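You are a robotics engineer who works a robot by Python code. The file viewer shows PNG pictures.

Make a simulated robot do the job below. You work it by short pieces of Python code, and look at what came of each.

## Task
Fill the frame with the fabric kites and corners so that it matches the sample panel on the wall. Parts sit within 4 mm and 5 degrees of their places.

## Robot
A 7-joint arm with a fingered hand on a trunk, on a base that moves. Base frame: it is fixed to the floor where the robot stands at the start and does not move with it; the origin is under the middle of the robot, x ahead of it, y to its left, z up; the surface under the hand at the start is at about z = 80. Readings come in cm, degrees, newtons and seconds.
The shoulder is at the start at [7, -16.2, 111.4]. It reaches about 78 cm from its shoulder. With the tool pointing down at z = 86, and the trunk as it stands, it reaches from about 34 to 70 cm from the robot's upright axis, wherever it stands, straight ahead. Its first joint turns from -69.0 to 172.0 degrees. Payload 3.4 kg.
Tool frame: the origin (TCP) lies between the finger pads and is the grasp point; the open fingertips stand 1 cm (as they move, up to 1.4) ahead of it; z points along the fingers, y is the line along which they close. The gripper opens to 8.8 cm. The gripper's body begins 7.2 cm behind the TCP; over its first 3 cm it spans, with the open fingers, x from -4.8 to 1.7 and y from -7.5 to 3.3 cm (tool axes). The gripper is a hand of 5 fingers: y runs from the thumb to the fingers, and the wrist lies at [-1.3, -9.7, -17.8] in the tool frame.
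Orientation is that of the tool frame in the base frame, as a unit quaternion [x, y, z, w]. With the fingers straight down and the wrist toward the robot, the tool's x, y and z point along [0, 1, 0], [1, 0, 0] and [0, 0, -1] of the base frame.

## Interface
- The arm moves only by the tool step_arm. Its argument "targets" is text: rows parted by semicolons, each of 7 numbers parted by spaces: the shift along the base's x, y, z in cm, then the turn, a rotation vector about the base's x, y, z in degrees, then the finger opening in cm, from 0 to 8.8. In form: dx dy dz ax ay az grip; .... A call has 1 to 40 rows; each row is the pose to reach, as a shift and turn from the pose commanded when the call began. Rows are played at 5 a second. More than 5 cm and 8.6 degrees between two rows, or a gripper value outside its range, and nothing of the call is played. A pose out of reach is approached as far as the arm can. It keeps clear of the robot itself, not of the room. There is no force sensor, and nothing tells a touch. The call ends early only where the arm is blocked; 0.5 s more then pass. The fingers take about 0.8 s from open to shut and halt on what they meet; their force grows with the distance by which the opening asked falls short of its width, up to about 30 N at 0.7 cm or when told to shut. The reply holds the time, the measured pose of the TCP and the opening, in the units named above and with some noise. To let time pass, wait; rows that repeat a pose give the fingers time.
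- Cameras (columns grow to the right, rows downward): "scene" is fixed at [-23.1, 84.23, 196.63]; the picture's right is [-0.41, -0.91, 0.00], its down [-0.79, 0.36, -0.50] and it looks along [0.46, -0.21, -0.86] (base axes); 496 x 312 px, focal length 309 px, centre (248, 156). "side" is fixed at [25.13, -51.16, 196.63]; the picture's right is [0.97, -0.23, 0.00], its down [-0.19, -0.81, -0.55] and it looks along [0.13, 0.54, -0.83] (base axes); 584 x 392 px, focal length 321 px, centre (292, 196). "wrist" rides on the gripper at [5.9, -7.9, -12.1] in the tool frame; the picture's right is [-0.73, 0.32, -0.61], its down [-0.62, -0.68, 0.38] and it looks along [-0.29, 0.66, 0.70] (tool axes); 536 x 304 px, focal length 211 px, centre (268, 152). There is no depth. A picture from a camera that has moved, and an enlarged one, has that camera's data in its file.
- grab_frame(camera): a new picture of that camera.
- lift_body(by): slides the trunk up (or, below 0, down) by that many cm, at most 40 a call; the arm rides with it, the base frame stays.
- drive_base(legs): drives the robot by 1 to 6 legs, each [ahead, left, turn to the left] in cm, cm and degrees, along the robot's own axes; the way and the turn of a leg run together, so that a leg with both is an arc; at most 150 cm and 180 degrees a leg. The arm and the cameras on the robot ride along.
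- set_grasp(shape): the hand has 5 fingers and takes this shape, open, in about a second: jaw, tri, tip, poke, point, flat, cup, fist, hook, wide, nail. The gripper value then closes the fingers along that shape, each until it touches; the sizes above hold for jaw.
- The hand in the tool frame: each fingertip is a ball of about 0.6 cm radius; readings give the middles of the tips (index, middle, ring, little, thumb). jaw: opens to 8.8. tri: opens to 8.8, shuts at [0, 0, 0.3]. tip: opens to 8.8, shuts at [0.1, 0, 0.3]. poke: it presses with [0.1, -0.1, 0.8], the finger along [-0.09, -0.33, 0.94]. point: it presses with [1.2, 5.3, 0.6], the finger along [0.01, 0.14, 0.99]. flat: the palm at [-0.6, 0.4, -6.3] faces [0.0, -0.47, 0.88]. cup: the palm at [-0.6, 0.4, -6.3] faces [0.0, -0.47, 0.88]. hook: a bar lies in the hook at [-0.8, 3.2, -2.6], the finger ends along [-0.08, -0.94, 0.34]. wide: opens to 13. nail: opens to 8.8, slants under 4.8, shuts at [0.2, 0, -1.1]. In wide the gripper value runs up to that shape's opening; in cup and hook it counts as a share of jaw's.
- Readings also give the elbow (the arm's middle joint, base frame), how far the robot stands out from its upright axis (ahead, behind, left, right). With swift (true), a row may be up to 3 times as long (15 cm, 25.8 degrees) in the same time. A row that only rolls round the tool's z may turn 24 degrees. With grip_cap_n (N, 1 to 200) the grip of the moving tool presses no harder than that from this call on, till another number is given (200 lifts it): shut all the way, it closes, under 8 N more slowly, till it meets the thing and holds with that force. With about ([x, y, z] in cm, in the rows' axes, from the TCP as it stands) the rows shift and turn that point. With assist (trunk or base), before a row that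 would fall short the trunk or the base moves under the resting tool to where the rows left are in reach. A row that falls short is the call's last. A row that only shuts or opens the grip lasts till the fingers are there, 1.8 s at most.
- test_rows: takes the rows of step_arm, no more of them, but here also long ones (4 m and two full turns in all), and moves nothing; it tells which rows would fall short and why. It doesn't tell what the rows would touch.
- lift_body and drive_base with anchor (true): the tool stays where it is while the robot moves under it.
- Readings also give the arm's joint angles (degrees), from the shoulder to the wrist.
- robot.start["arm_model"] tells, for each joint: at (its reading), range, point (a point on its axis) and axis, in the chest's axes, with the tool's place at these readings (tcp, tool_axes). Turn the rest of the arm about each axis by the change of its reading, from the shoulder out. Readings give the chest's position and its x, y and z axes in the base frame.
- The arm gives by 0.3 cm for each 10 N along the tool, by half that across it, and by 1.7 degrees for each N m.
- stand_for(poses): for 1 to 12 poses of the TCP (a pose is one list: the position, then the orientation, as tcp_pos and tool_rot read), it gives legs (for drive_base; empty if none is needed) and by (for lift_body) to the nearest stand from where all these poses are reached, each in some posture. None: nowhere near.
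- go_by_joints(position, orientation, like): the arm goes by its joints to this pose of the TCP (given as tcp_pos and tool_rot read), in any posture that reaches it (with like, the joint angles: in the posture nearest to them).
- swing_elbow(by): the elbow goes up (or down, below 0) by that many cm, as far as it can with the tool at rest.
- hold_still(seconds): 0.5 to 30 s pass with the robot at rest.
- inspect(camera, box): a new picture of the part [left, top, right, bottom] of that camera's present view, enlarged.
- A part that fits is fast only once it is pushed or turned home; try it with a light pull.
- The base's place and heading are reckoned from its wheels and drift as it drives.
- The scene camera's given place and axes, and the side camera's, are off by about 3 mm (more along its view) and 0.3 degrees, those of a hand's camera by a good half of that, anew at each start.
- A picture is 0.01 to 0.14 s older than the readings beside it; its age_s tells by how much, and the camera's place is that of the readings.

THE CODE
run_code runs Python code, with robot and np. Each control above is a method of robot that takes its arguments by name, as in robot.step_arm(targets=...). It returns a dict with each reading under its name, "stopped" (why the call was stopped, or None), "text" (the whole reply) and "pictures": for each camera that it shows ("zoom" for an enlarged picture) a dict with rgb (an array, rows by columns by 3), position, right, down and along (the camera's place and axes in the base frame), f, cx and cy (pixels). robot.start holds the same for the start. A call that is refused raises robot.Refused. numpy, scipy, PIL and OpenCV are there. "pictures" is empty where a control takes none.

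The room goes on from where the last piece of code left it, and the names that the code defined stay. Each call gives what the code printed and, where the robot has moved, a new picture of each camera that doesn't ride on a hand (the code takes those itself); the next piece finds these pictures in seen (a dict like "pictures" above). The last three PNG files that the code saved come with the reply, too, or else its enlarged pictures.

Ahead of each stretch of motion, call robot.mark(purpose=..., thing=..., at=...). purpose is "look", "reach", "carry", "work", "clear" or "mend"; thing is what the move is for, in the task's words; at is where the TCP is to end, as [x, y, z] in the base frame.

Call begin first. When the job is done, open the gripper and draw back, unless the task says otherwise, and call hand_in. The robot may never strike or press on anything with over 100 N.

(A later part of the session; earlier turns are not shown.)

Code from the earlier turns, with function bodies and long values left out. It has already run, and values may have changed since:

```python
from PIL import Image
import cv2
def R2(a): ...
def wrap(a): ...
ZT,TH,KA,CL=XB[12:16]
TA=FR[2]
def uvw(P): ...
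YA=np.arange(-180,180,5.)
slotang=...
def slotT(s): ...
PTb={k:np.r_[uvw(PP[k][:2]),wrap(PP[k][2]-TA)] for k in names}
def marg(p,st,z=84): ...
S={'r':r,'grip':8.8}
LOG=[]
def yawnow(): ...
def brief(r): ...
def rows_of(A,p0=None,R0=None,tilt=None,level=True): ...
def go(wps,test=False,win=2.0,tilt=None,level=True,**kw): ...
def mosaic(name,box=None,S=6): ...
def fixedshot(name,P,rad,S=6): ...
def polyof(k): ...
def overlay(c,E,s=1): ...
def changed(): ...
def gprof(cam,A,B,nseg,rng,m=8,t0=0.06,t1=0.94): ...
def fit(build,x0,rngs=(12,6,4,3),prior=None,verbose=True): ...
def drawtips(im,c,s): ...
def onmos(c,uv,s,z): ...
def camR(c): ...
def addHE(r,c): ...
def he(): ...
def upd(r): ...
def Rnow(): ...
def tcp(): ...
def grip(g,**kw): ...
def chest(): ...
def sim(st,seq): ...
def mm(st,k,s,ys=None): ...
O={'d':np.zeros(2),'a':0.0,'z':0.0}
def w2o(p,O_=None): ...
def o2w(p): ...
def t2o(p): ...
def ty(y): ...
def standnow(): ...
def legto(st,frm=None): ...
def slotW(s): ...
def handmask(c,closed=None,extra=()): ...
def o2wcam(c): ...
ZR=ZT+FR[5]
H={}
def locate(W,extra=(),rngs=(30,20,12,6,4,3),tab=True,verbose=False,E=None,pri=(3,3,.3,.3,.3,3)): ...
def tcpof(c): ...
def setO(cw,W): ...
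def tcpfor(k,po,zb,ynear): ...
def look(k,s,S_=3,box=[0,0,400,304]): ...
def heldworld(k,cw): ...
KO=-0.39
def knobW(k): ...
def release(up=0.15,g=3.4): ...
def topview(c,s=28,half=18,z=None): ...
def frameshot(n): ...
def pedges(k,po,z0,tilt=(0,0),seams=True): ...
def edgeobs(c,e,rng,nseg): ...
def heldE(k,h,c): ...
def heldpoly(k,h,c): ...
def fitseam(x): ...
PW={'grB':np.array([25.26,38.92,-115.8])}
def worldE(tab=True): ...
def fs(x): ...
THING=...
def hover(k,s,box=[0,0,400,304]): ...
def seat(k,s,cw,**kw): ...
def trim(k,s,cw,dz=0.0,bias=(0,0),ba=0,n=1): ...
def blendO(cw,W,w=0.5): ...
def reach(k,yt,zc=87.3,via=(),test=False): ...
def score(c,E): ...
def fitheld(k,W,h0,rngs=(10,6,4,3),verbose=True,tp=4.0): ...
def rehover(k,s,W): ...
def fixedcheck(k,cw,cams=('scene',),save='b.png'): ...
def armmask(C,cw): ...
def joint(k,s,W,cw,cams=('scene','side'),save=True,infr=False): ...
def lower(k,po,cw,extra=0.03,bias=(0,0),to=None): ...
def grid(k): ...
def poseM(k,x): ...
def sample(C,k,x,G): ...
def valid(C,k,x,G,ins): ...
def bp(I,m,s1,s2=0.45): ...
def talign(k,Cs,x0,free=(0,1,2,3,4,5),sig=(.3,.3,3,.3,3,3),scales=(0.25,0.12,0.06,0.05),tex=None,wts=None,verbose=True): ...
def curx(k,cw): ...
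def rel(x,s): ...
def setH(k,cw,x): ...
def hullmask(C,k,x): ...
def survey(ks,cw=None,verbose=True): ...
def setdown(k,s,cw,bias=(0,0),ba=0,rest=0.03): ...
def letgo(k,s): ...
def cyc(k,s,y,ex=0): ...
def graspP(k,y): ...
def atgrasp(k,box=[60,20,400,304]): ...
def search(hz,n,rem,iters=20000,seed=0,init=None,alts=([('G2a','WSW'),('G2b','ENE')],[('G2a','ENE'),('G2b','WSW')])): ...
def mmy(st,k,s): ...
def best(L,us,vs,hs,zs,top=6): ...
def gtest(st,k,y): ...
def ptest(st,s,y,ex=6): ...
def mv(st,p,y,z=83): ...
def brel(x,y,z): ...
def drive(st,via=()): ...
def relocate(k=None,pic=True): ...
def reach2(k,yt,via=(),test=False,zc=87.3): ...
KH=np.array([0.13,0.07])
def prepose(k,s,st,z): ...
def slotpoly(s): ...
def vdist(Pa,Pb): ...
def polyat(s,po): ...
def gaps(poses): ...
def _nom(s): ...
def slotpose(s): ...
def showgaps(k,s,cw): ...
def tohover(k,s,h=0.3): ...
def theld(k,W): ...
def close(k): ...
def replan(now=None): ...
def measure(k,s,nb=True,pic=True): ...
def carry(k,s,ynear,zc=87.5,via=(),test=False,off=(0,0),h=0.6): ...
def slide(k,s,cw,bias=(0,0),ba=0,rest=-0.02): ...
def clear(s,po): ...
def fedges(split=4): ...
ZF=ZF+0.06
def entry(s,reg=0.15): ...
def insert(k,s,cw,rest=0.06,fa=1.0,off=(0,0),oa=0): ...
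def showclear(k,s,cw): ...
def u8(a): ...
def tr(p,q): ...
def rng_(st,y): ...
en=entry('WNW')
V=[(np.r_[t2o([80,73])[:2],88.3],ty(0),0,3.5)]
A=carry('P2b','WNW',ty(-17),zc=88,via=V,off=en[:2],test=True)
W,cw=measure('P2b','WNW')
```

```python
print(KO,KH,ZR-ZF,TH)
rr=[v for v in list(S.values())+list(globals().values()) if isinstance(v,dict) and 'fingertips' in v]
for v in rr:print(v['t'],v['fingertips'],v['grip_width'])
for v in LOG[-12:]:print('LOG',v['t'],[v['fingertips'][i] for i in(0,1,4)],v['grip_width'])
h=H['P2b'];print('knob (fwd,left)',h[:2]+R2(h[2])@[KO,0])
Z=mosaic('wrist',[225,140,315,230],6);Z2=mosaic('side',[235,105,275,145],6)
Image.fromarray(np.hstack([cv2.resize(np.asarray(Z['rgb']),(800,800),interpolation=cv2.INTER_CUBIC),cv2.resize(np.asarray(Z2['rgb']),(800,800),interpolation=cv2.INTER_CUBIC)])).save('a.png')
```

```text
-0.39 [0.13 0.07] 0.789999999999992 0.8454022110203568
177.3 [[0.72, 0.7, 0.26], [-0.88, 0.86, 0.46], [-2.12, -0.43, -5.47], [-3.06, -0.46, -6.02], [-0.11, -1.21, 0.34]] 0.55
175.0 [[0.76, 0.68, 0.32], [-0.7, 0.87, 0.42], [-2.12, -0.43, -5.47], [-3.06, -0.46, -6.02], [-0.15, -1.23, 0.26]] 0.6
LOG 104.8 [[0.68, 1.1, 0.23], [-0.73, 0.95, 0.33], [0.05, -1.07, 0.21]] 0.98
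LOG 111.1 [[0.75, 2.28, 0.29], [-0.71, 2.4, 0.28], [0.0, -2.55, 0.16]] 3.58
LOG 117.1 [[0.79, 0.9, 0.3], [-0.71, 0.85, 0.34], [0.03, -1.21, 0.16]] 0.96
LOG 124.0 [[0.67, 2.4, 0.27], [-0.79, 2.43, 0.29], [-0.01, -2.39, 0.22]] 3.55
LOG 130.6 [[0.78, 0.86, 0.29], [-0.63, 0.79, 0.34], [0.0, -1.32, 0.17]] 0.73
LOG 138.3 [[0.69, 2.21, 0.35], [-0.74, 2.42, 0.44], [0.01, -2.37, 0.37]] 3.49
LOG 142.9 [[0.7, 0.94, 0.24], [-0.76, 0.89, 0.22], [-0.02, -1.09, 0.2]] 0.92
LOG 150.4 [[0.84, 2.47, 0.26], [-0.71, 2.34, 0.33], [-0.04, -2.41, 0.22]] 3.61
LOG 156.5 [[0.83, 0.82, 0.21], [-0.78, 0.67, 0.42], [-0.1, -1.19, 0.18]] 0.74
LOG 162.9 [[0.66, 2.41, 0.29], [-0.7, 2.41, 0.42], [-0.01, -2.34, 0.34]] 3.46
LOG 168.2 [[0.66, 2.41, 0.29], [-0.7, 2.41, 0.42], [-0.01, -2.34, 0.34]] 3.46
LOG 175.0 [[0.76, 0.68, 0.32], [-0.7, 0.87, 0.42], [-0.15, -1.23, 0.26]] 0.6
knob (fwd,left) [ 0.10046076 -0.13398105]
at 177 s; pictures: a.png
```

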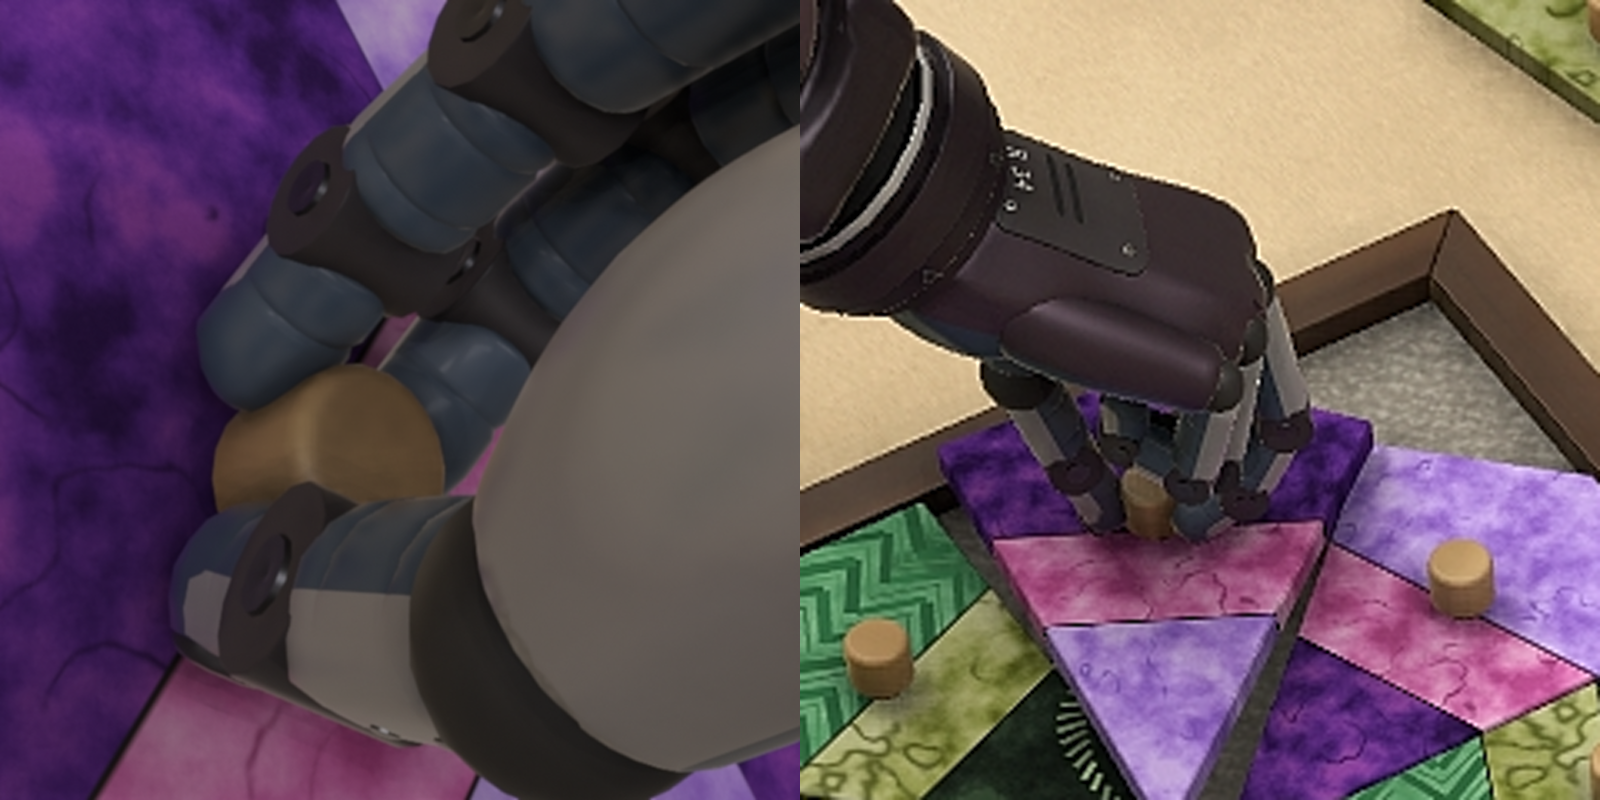

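```python
trim('P2b','WNW',cw,dz=0.03,bias=(0.03,0.0),n=6);print([S['r']['fingertips'][i] for i in(0,1,4)])
W,cw=measure('P2b','WNW');showclear('P2b','WNW',cw)
```

```text
t 179.0 stop None tcp [33.22, 65.61, 84.12] yaw 6.49 grip 0.56 q [76.9, 107.4, -106.8, 100.8, -110.4, 25.6, -152.3] elbow [1.25, 58.73, 114.77] base [-19.83, 99.7, 26.2] chest z 114.2
   joints allow a turn about the tool's z of [70.0, 0.0]
asked [-0.02 -0.06] 6.12 moved [-0.02  0.05  0.02] 6.11
[[0.72, 0.7, 0.26], [-0.92, 0.93, 0.31], [-0.11, -1.21, 0.34]]
held [  0.03  -0.49 -99.09  -2.     1.32  -0.21] (11474, 0.99)
edges: d [-0.05 -0.09 -0.09 -0.   -0.03 -0.07] (u,v) [0.02 0.  ] ang -1.69 over floor 1.11 tilt [ 1.44 -0.12]
    G2b WSW moved [-0.   -0.   -0.03] wrist offset [0.   0.02 0.12 0.05 0.14 0.21] (8500, 0.98)
neighbours: (u,v) [0.03 0.02] ang -1.69 over floor 1.16 tilt [ 1.44 -0.12]
FINAL (u,v) [0.03 0.02] ang -1.68 over floor 1.15 tilt [ 1.44 -0.12] [(2965, 0.96), (11170, 0.91)]
{'NNW': 0.04, 'NNE': 0.46, 'ESE': 0.22, 'ENE': 0.45, 'SSE': 0.33, 'SSW': 0.27, 'WSW': -0.04, 'rim': 0.1}
at 179 s; pictures: scene, side, a.png
```

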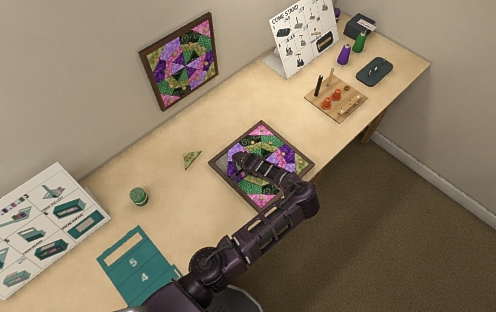

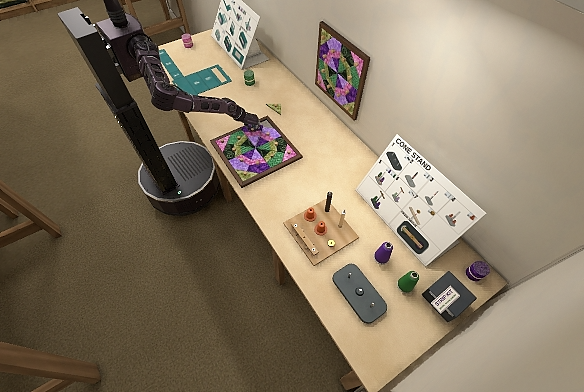

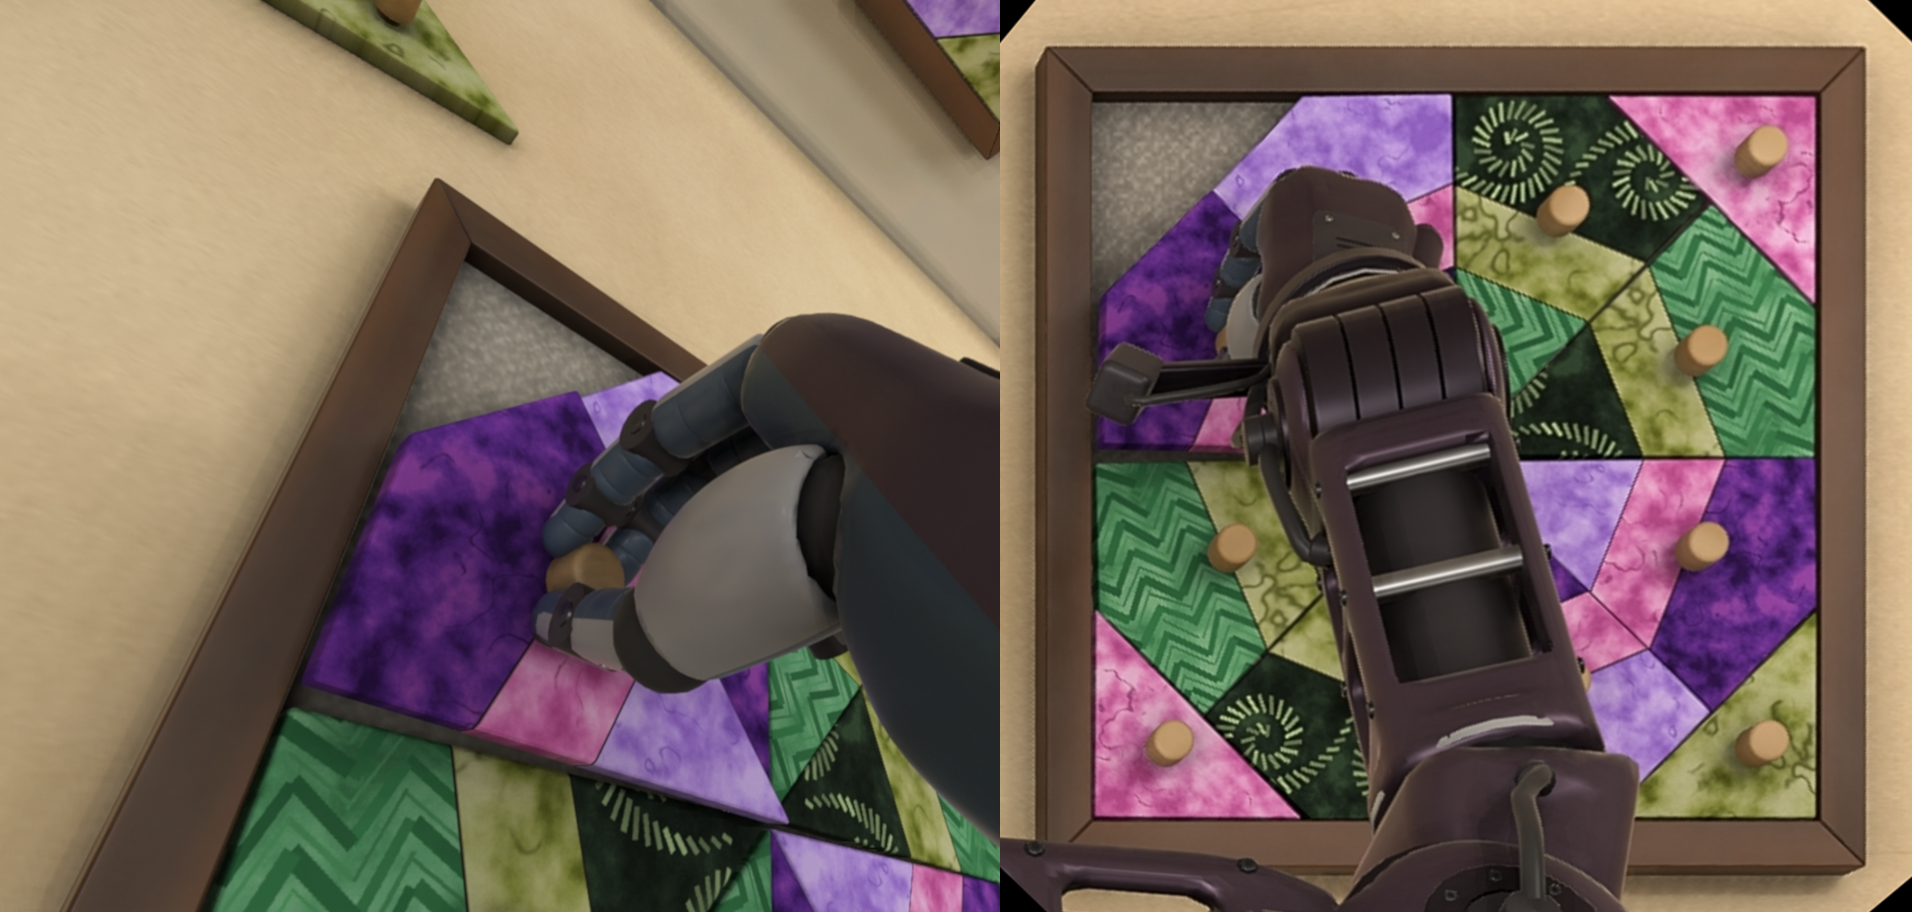

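```python
robot.mark(purpose='carry',thing=THING['P2'],at=np.r_[tcp()[:2],82.9].round(1).tolist())
insert('P2b','WNW',cw,rest=0.55,off=(0.03,0.0),oa=0.1);print([S['r']['fingertips'][i] for i in(0,1,4)])
W,cw=measure('P2b','WNW');showclear('P2b','WNW',cw)
```

```text
corr [-0.01 -0.02] 1.78 -0.6
t 180.6 stop None tcp [33.11, 65.3, 83.44] yaw 7.87 grip 0.56 q [75.7, 106.7, -107.5, 99.1, -106.9, 22.9, -156.6] elbow [1.69, 58.58, 114.77] base [-19.83, 99.7, 26.2] chest z 114.2
   joints allow a turn about the tool's z of [0.0, 0.0]
[[0.72, 0.7, 0.26], [-0.92, 0.93, 0.31], [0.01, -1.21, 0.31]]
held [  0.03  -0.49 -99.51  -2.     1.29  -0.29] (11504, 0.99)
edges: d [-0.07 -0.01  0.09 -0.03  0.14 -0.17] (u,v) [-0.24 -0.15] ang -0.69 over floor 0.63 tilt [1.5  0.17]
    G2b WSW moved [-0.   -0.   -0.02] wrist offset [ 0.18  0.03  0.25 -0.2   0.2   0.03] (8540, 0.99)
neighbours: (u,v) [-0.05 -0.19] ang -0.69 over floor 0.43 tilt [1.5  0.17]
FINAL (u,v) [-0.04 -0.18] ang -0.63 over floor 0.44 tilt [1.5  0.17] [(3189, 0.92), (11411, 0.89)]
{'NNW': 0.1, 'NNE': 0.21, 'ESE': 0.22, 'ENE': 0.22, 'SSE': 0.25, 'SSW': 0.24, 'WSW': 0.05, 'rim': 0.35}
at 181 s; pictures: scene, side, a.png
```

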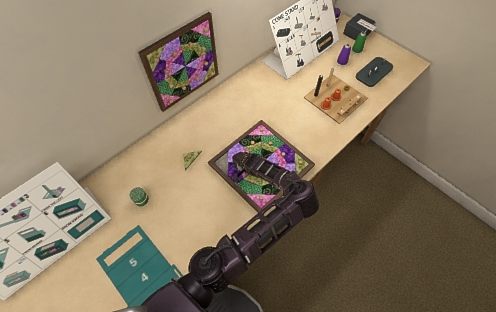

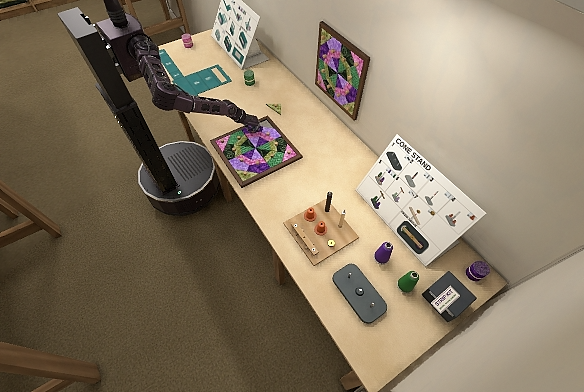

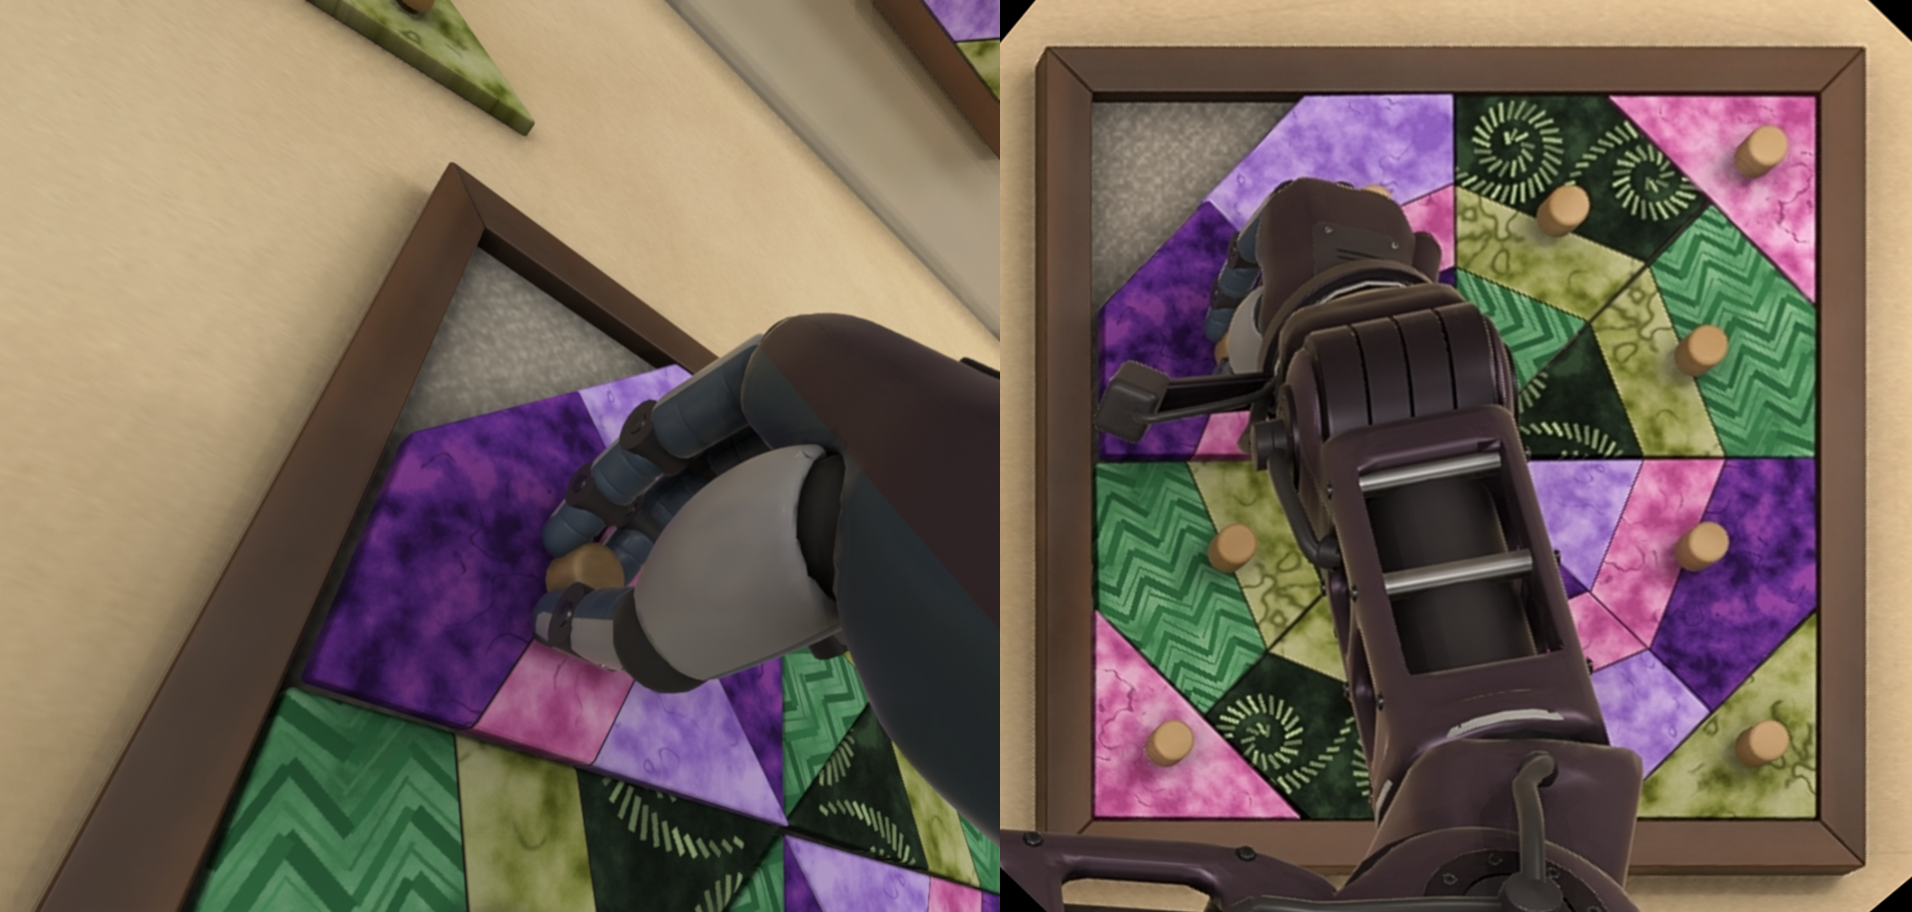

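```python
print(S['r']['text']);print([j['range'] for j in robot.start['arm_model']['joints']] if 'joints' in robot.start['arm_model'] else robot.start['arm_model'])
for a in(0.5,0,-0.5,-1):
    print(a,robot.test_rows(targets=f'0 0.1 -0.1 0 0 {a} 0;0 0.15 -0.5 0 0 {a} 0')['text'][:300])
```

```text
t: 180.6
tcp_pos: [33.11, 65.3, 83.44]
tool_rot: [0.657, 0.754, 0.001, -0.002]
grip_width: 0.56
shape: tri
fingertips: [[0.72, 0.7, 0.26], [-0.92, 0.93, 0.31], [-2.12, -0.43, -5.47], [-3.06, -0.46, -6.02], [0.01, -1.21, 0.31]]
joint angles: [75.7, 106.7, -107.5, 99.1, -106.9, 22.9, -156.6]
elbow: [1.69, 58.58, 114.77]
joints allow a turn about the tool's z of: [0.0, 0.0]
trunk travel left (down, up): [-62.8, 31.2]
robot x, y, heading: [-19.83, 99.7, 26.2]
stands out: [35.8, 26.1, 26.1, 60.1]
chest position: [-19.71, 99.62, 114.2]
chest axes: [[0.8952, 0.4458, 0.0004], [-0.4458, 0.8952, 0.0027], [0.0009, -0.0026, 1.0]]
{'at': [98.55, 35.16, -84.91, 95.12, -114.24, 80.82, -119.14], 'range': [[-66.0, 170.0], [-23.0, 147.0], [-147.0, 147.0], [2.0, 144.0], [-164.0, 164.0], [-81.0, 81.0], [-172.0, 172.0]], 'point': [[6.88, -9.36, 0.02], [6.88, -16.01, 0.03], [14.38, -21.35, 1.17], [33.44, -31.47, 4.33], [39.88, -25.69, 6.07], [48.39, -10.38, 8.92], [51.71, -10.39, 4.53]], 'axis': [[0.0, -1.0, 0.0014], [0.1497, -0.0014, -0.9887], [0.8083, -0.5757, 0.1232], [-0.1997, -0.0712, 0.9773], [0.4795, 0.8627, 0.1608], [-0.6972, 0.4858, -0.5272], [0.6026, -0.0013, -0.798]], 'slides': [False, False, False, False, False, False, False], 'tcp': [58.1, -9.15, -8.85], 'tool_axes': [[-0.0003, 1.0, -0.0018], [1.0, 0.0003, 0.001], [0.001, -0.0018, -1.0]]}
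0.5 every row is in reach
fingertips at the last pose, as now bent (base frame): [[33.7, 66.4, 82.6], [34.2, 64.8, 82.6], [33.1, 63.5, 88.4], [33.1, 62.5, 88.9], [31.9, 65.4, 82.6]]
0 every row is in reach
fingertips at the last pose, as now bent (base frame): [[33.7, 66.4, 82.6], [34.2, 64.8, 82.6], [33.0, 63.5, 88.4], [33.1, 62.5, 88.9], [31.9, 65.4, 82.6]]
-0.5 every row is in reach
fingertips at the last pose, as now bent (base frame): [[33.7, 66.4, 82.6], [34.1, 64.8, 82.6], [33.0, 63.5, 88.4], [33.1, 62.5, 88.9], [31.9, 65.4, 82.6]]
-1 every row is in reach
fingertips at the last pose, as now bent (base frame): [[33.7, 66.4, 82.6], [34.1, 64.8, 82.6], [33.0, 63.5, 88.4], [33.0, 62.5, 88.9], [31.9, 65.5, 82.6]]
at 181 s; pictures: scene, side
```

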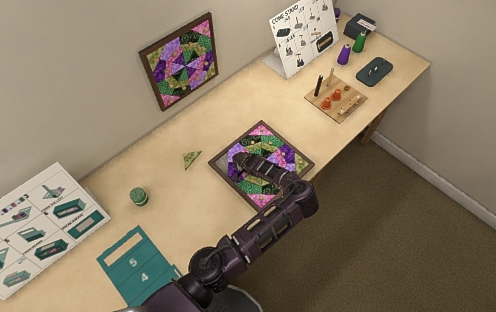

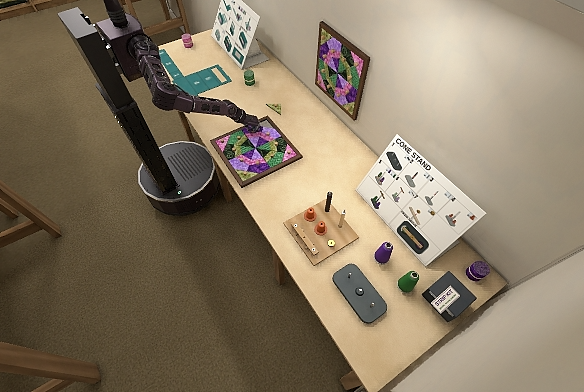

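```python
slide('P2b','WNW',cw,bias=(0,-0.03),ba=-0.7,rest=-0.02)
W,cw=measure('P2b','WNW');showclear('P2b','WNW',cw)
```

```text
t 181.5 stop None tcp [33.19, 65.59, 82.98] yaw 7.87 grip 0.56 q [75.7, 106.2, -108.2, 99.1, -108.5, 22.4, -154.9] elbow [1.96, 58.67, 115.03] base [-19.83, 99.7, 26.2] chest z 114.2
   joints allow a turn about the tool's z of [0.0, 0.0]
asked [-0.02  0.16] -0.07 -0.46
held [  0.03  -0.5  -99.56  -1.99   0.19  -0.08] (11500, 0.99)
edges: d [ 0.   -0.06 -0.03 -0.06  0.12 -0.24] (u,v) [-0.08  0.02] ang -0.82 over floor 0.23 tilt [0.36 0.24]
    G2b WSW moved [ 0. -0. -0.] wrist offset [ 0.14 -0.01  0.34 -0.16  0.23  0.01] (8167, 0.99)
neighbours: (u,v) [ 0.05 -0.03] ang -0.82 over floor 0.06 tilt [0.36 0.24]
FINAL (u,v) [ 0.06 -0.01] ang -0.75 over floor 0.07 tilt [0.36 0.24] [(3088, 0.94), (11480, 0.88)]
{'NNW': 0.14, 'NNE': 0.27, 'ESE': 0.3, 'ENE': 0.29, 'SSE': 0.33, 'SSW': 0.32, 'WSW': 0.13, 'rim': 0.18}
at 182 s; pictures: scene, side, a.png
```

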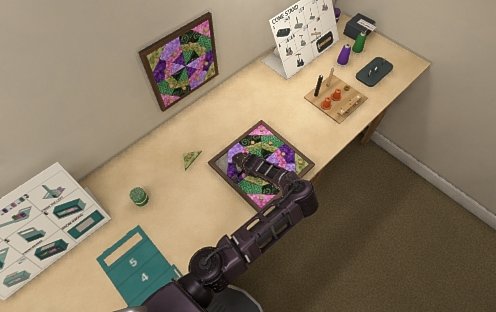

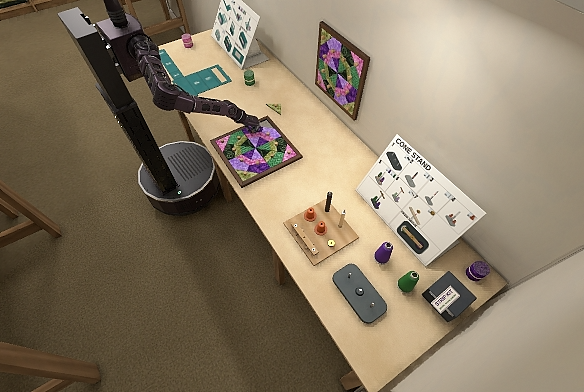

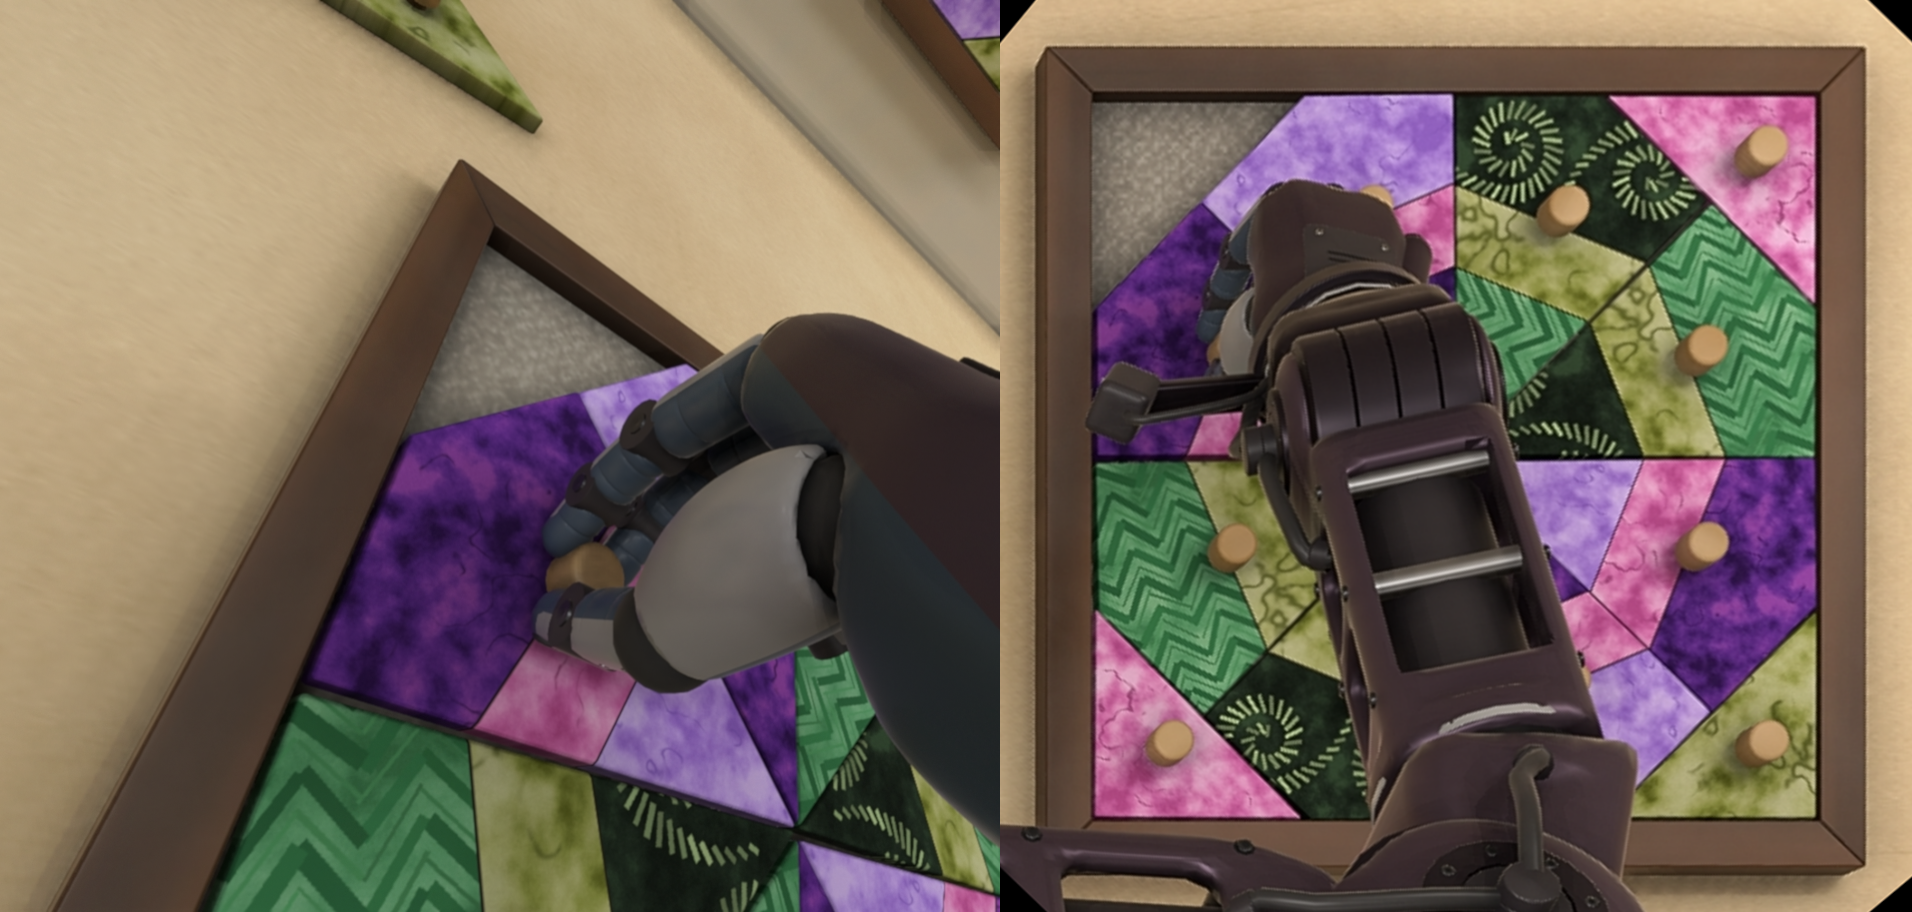

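```python
d=R2(TA+O['a'])@[-0.08,-0.02]
r=upd(robot.step_arm(targets='%.3f %.3f -0.08 0 0 0 0'%tuple(d)));brief(r)
W,cw=letgo('P2b','WNW');blendO(cw,W)
st=standnow();print(st,mmy(st,'grA','TL'))
dd=wrap(slotang['TL']-PTb['grA'][2]);a=marg(PTb['grA'],st,83);b=np.roll(marg(slotT('TL'),st),-int(round(dd/5)))
print({int(y):(int(v),int(w)) for y,v,w in zip(YA,a,b) if -100<y<-20})
```

```text
t 182.6 stop None tcp [33.13, 65.6, 82.78] yaw 8.03 grip 0.56 q [75.6, 106.2, -108.5, 99.1, -108.9, 21.8, -154.5] elbow [1.96, 58.67, 115.03] base [-19.83, 99.7, 26.2] chest z 114.21
   joints allow a turn about the tool's z of [0.0, 0.0]
t 184.1 stop None tcp [33.18, 65.55, 82.6] yaw 8.03 grip 3.46 q [75.6, 106.2, -108.7, 99.1, -109.1, 21.7, -154.3] elbow [1.96, 58.67, 115.03] base [-19.83, 99.7, 26.2] chest z 114.21
   joints allow a turn about the tool's z of [0.0, 0.0]
held [  0.09  -0.5  -99.57  -1.85  -0.41  -0.02] (9379, 0.98)
edges: d [ 0.   -0.11  0.13 -0.09  0.1  -0.31] (u,v) [-0.18  0.02] ang -0.83 over floor 0.13 tilt [-0.26  0.17]
    G2b WSW moved [0.   0.   0.01] wrist offset [ 0.15 -0.01  0.35 -0.17  0.23 -0.01] (8440, 0.99)
neighbours: (u,v) [-0.03 -0.03] ang -0.83 over floor -0.04 tilt [-0.26  0.17]
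FINAL (u,v) [-0.04 -0.02] ang -0.81 over floor -0.04 tilt [-0.26  0.17] [(3020, 0.96)]
O [0.63 2.06] 1.52 dz -0.09
[ 14.6352746   99.70094165   5.69334446 114.21      ] (33, -55)
{-95: (11, 24), -90: (14, 27), -85: (15, 27), -80: (18, 27), -75: (20, 28), -70: (23, 28), -65: (27, 30), -60: (29, 32), -55: (35, 33), -50: (34, 26), -45: (33, 19), -40: (33, 11), -35: (34, 1), -30: (35, -11), -25: (36, -22)}
at 184 s; pictures: scene, side, a.png
```

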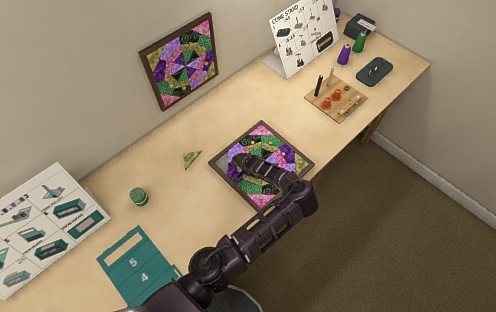

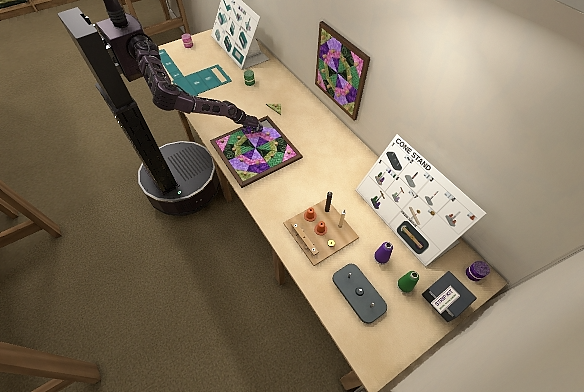

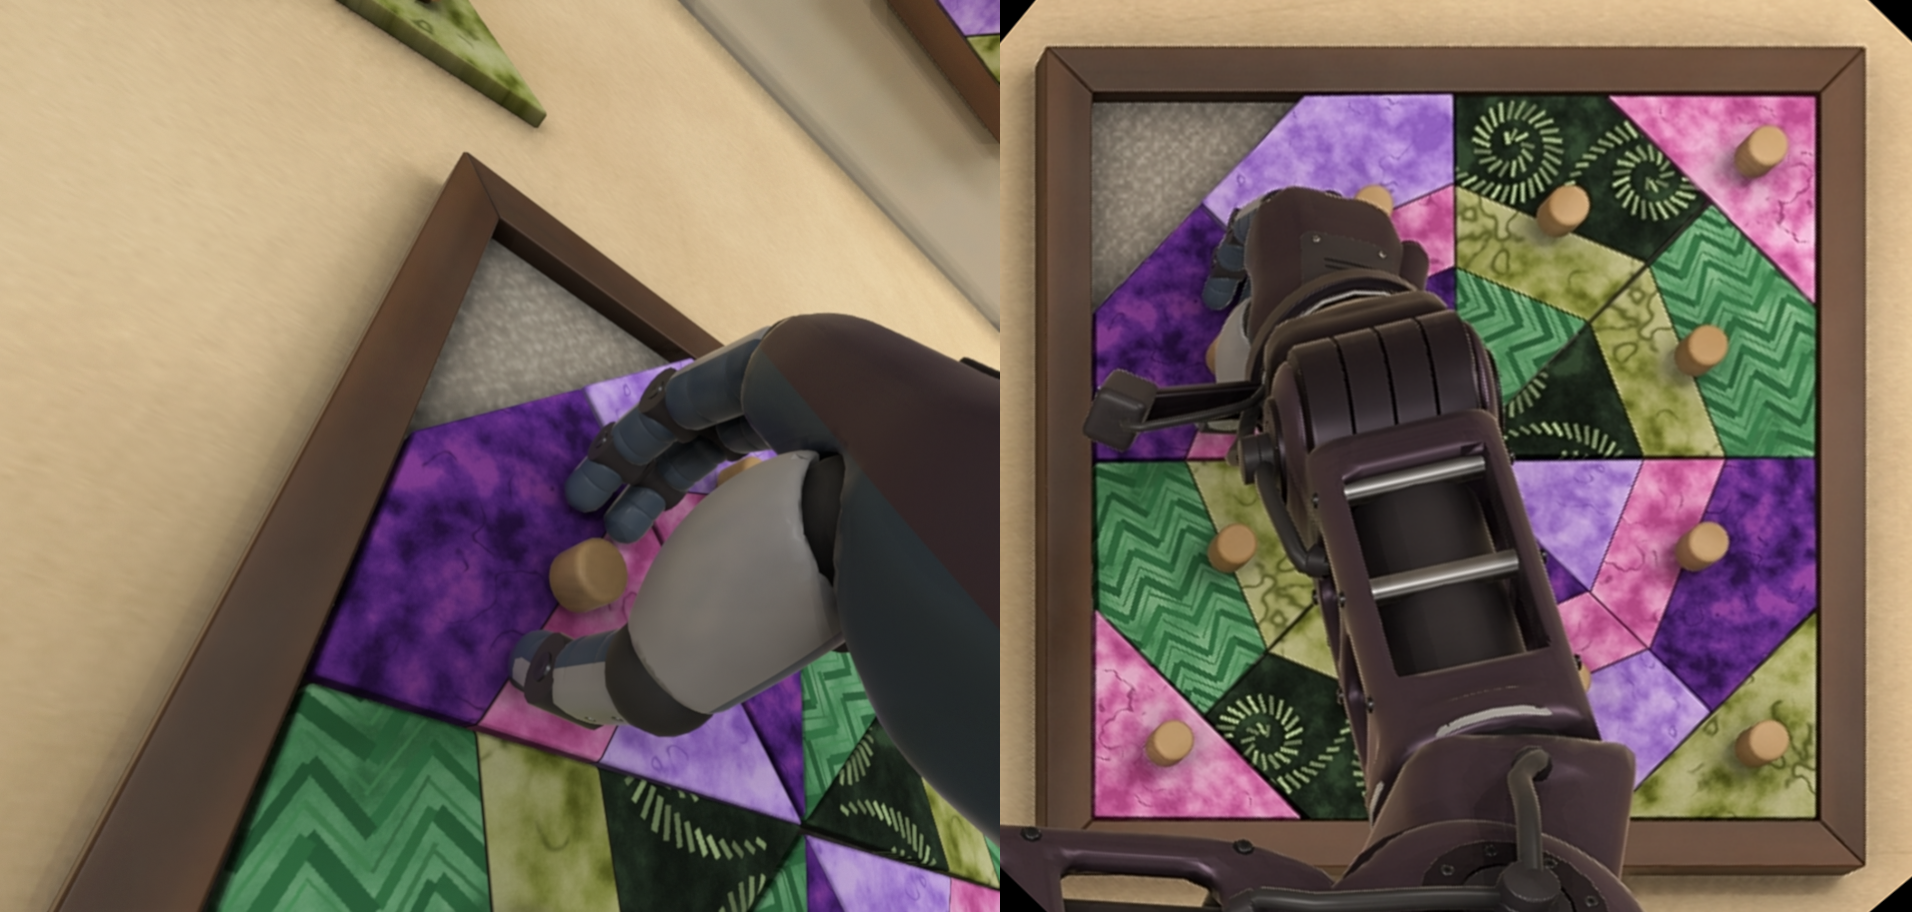

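```python
print(sim(st,cyc('grA','TL',-58,6)),sim(st,cyc('grA','TL',-58,-6)))
A=reach('grA',-58,test=True);print(np.c_[[uvw(o2w(a[:3])) for a in A],A[:,2],A[:,3]-ty(0)].round(1))
r=reach('grA',-58)
W,x=atgrasp('grA')
survey(list(PW),o2wcam(W));replan('all');en=entry('TL')
```

```text
ok ok
13 rows: every row is in reach
[[ 51.8  49.2  83.2 -12.8]
 [ 52.   49.3  84.5 -13. ]
 [ 53.4  50.1  86.1 -14.5]
 [ 56.   51.5  87.1 -18.8]
 [ 58.7  53.   87.2 -26.3]
 [ 61.4  54.5  87.2 -34.4]
 [ 64.2  56.   87.1 -42.5]
 [ 66.9  57.4  87.1 -50.6]
 [ 69.4  58.8  86.6 -56.7]
 [ 71.   59.7  85.1 -58. ]
 [ 71.5  60.   83.6 -58. ]
 [ 71.5  60.   82.5 -58. ]
 [ 71.5  60.   82.  -58. ]]
t 187.7 stop None tcp [47.63, 82.61, 82.21] yaw -37.02 grip 3.59 q [77.1, 62.4, -99.9, 80.2, -132.6, 68.2, -82.3] elbow [20.2, 72.61, 110.02] base [-19.83, 99.7, 26.2] chest z 114.24
   joints allow a turn about the tool's z of [60.0, -50.0]
  tex grA [(2019, 0.9)] sd [0.026 0.046 0.532 0.077 0.973 1.082]
part [47.65 82.44 32.91 80.12  0.68  0.14] minus expected [-0.03 -0.17 -0.4   0.13  0.68  0.14] knob in hand frame [ 0.32 -0.07] z -2.17
  grB BR (u,v) [-0.05  0.01] ang -0.20 over floor -0.02 tilt [0.05 0.02] [(5853, 0.98), (6204, 0.97)]
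  P1a NNW (u,v) [0.04 0.01] ang 0.52 over floor -0.01 tilt [ 0.04 -0.01] [(7484, 0.98), (17990, 0.99)]
  G1a NNE (u,v) [-0.    0.04] ang 0.22 over floor -0.02 tilt [ 0.04 -0.01] [(18095, 0.99), (18119, 0.97)]
  P2a ESE (u,v) [-0.08  0.  ] ang 0.59 over floor -0.01 tilt [0.08 0.01] [(18090, 0.99), (18203, 0.98)]
  G2a ENE (u,v) [ 0.02 -0.04] ang -0.91 over floor -0.02 tilt [0.03 0.03] [(17653, 1.0), (17813, 0.97)]
  pkA BL (u,v) [-0.03  0.03] ang -0.54 over floor -0.01 tilt [-0.02 -0.01] [(5713, 0.98), (5201, 0.98)]
  P1b SSE (u,v) [-0.05 -0.08] ang -0.11 over floor -0.01 tilt [0. 0.] [(18383, 0.99), (17807, 0.98)]
  G1b SSW (u,v) [-0.1  -0.09] ang -0.03 over floor -0.02 tilt [-0.    0.01] [(18215, 0.99), (18095, 0.96)]
  G2b WSW (u,v) [0.01 0.07] ang 0.24 over floor -0.01 tilt [0.1  0.01] [(10840, 1.0), (18251, 0.97)]
  pkB TR (u,v) [0.02 0.02] ang -0.04 over floor -0.02 tilt [-0.01 -0.03] [(5692, 0.97), (5337, 0.97)]
  P2b WNW (u,v) [-0.02 -0.  ] ang -0.60 over floor -0.01 tilt [ 0.04 -0.05] [(1169, 0.99), (17774, 0.96)]
target TL [-0.04 -0.03] 0.31 {('TL', 'WNW'): [0.22, 0.2], ('TL', 'NNW'): [0.14, 0.12], ('TL', 'rim'): [0.16, 0.12, 0.16, 0.12]}
entry TL [ 0.05  0.03 -0.23] {'NNW': 0.15, 'WNW': 0.27, 'rim': 0.13}
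at 188 s; pictures: scene, side, a.png
```

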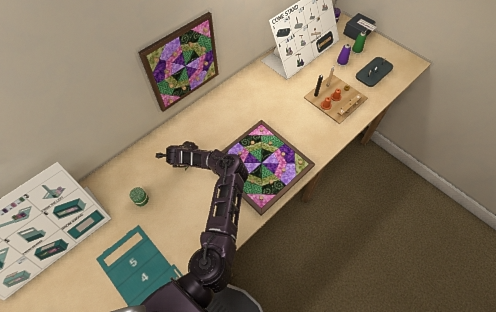

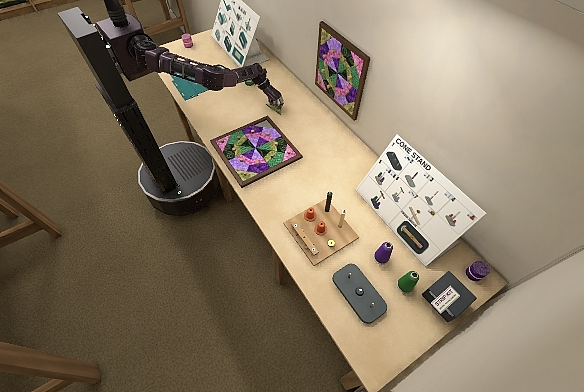

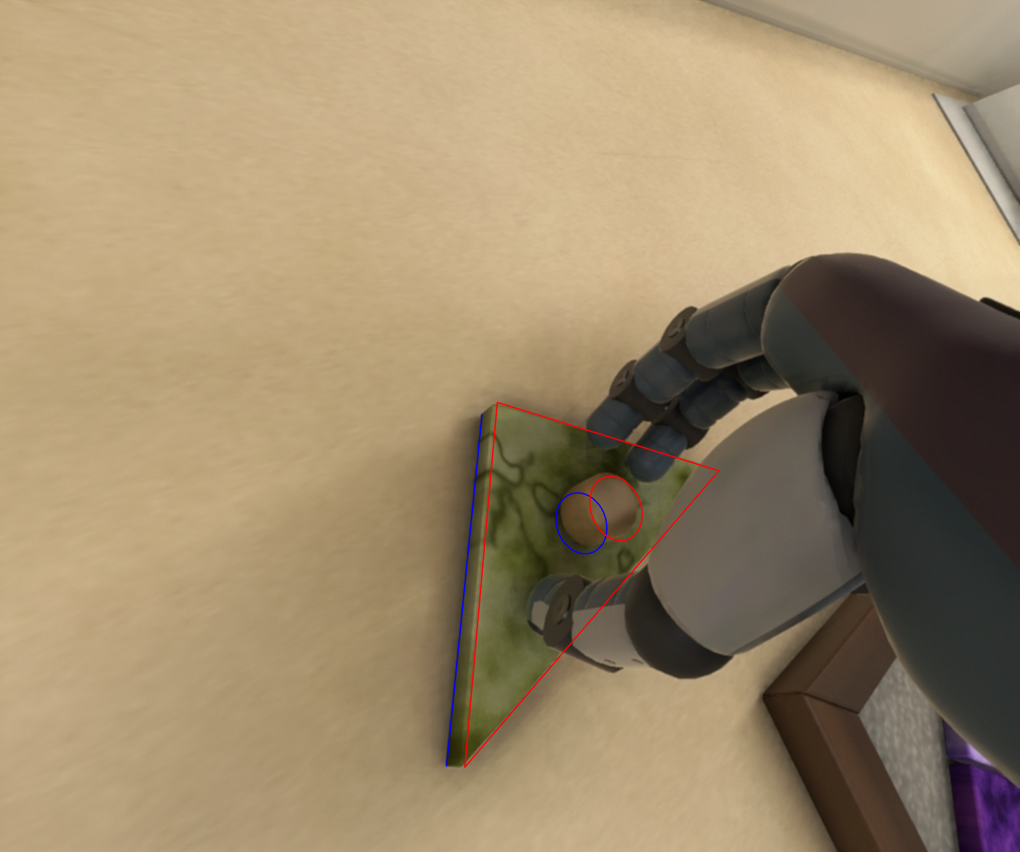

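```python
k='grA'
x=talign(k,[W],np.r_[x[:3],x[3],0,0],sig=(.3,.3,2,.06,.2,.2));setH(k,W,x);S['kn']=H[k][:2].copy();print(x.round(2),H[k].round(2))
W=close(k)
r=carry(k,'TL',ty(-26),off=(0.03,0.0),zc=86.5)
W,cw=measure(k,'TL');showclear(k,'TL',cw)
```

```text
tex grA [(2010, 0.9)] sd [0.016 0.027 0.267 0.04  0.196 0.195]
[47.66 82.43 33.02 80.12  0.01  0.01] [ 0.33 -0.07 70.11 -2.17  0.17  0.01]
t 189.6 stop None tcp [47.77, 82.38, 82.27] yaw -37.02 grip 0.99 q [77.0, 62.3, -99.9, 79.6, -132.4, 67.8, -82.7] elbow [20.2, 72.61, 110.02] base [-19.83, 99.7, 26.2] chest z 114.24
   joints allow a turn about the tool's z of [60.0, -50.0]
[[0.72, 0.79, 0.37], [-0.71, 0.84, 0.29], [-2.17, -0.57, -4.64], [-3.03, -0.79, -5.17], [-0.01, -1.48, 0.29]]
held [-0.14 -0.02 71.3  -2.09  0.06 -1.2 ] (2613, 0.94)
t 192.6 stop None tcp [39.9, 70.19, 83.97] yaw -5.51 grip 0.89 q [75.3, 93.4, -101.4, 96.2, -127.0, 37.7, -122.0] elbow [8.24, 61.18, 113.4] base [-19.83, 99.7, 26.2] chest z 114.27
   joints allow a turn about the tool's z of [60.0, -10.0]
held [-0.02 -0.13 72.31 -2.12 -0.43 -0.78] (2538, 0.96)
edges: d [-0.01  0.14 -0.1   0.1   0.06 -0.  ] (u,v) [ 0.13 -0.14] ang 0.82 over floor 1.07 tilt [-0.56 -0.76]
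    P1a NNW moved [0.01 0.01 0.03] wrist offset [ 0.04  0.01  0.09 -0.04  0.06  0.12] (7680, 0.98)
    P2b WNW moved [0.   0.01 0.06] wrist offset [ 0.04 -0.02  0.06 -0.05 -0.   -0.06] (5057, 0.98)
neighbours: (u,v) [ 0.16 -0.16] ang 0.82 over floor 1.03 tilt [-0.56 -0.76]
FINAL (u,v) [ 0.16 -0.15] ang 0.80 over floor 1.03 tilt [-0.56 -0.76] [(4071, 0.9)]
{'NNW': 0.13, 'WNW': 0.12, 'rim': -0.08}
at 193 s; pictures: scene, side, a.png
```

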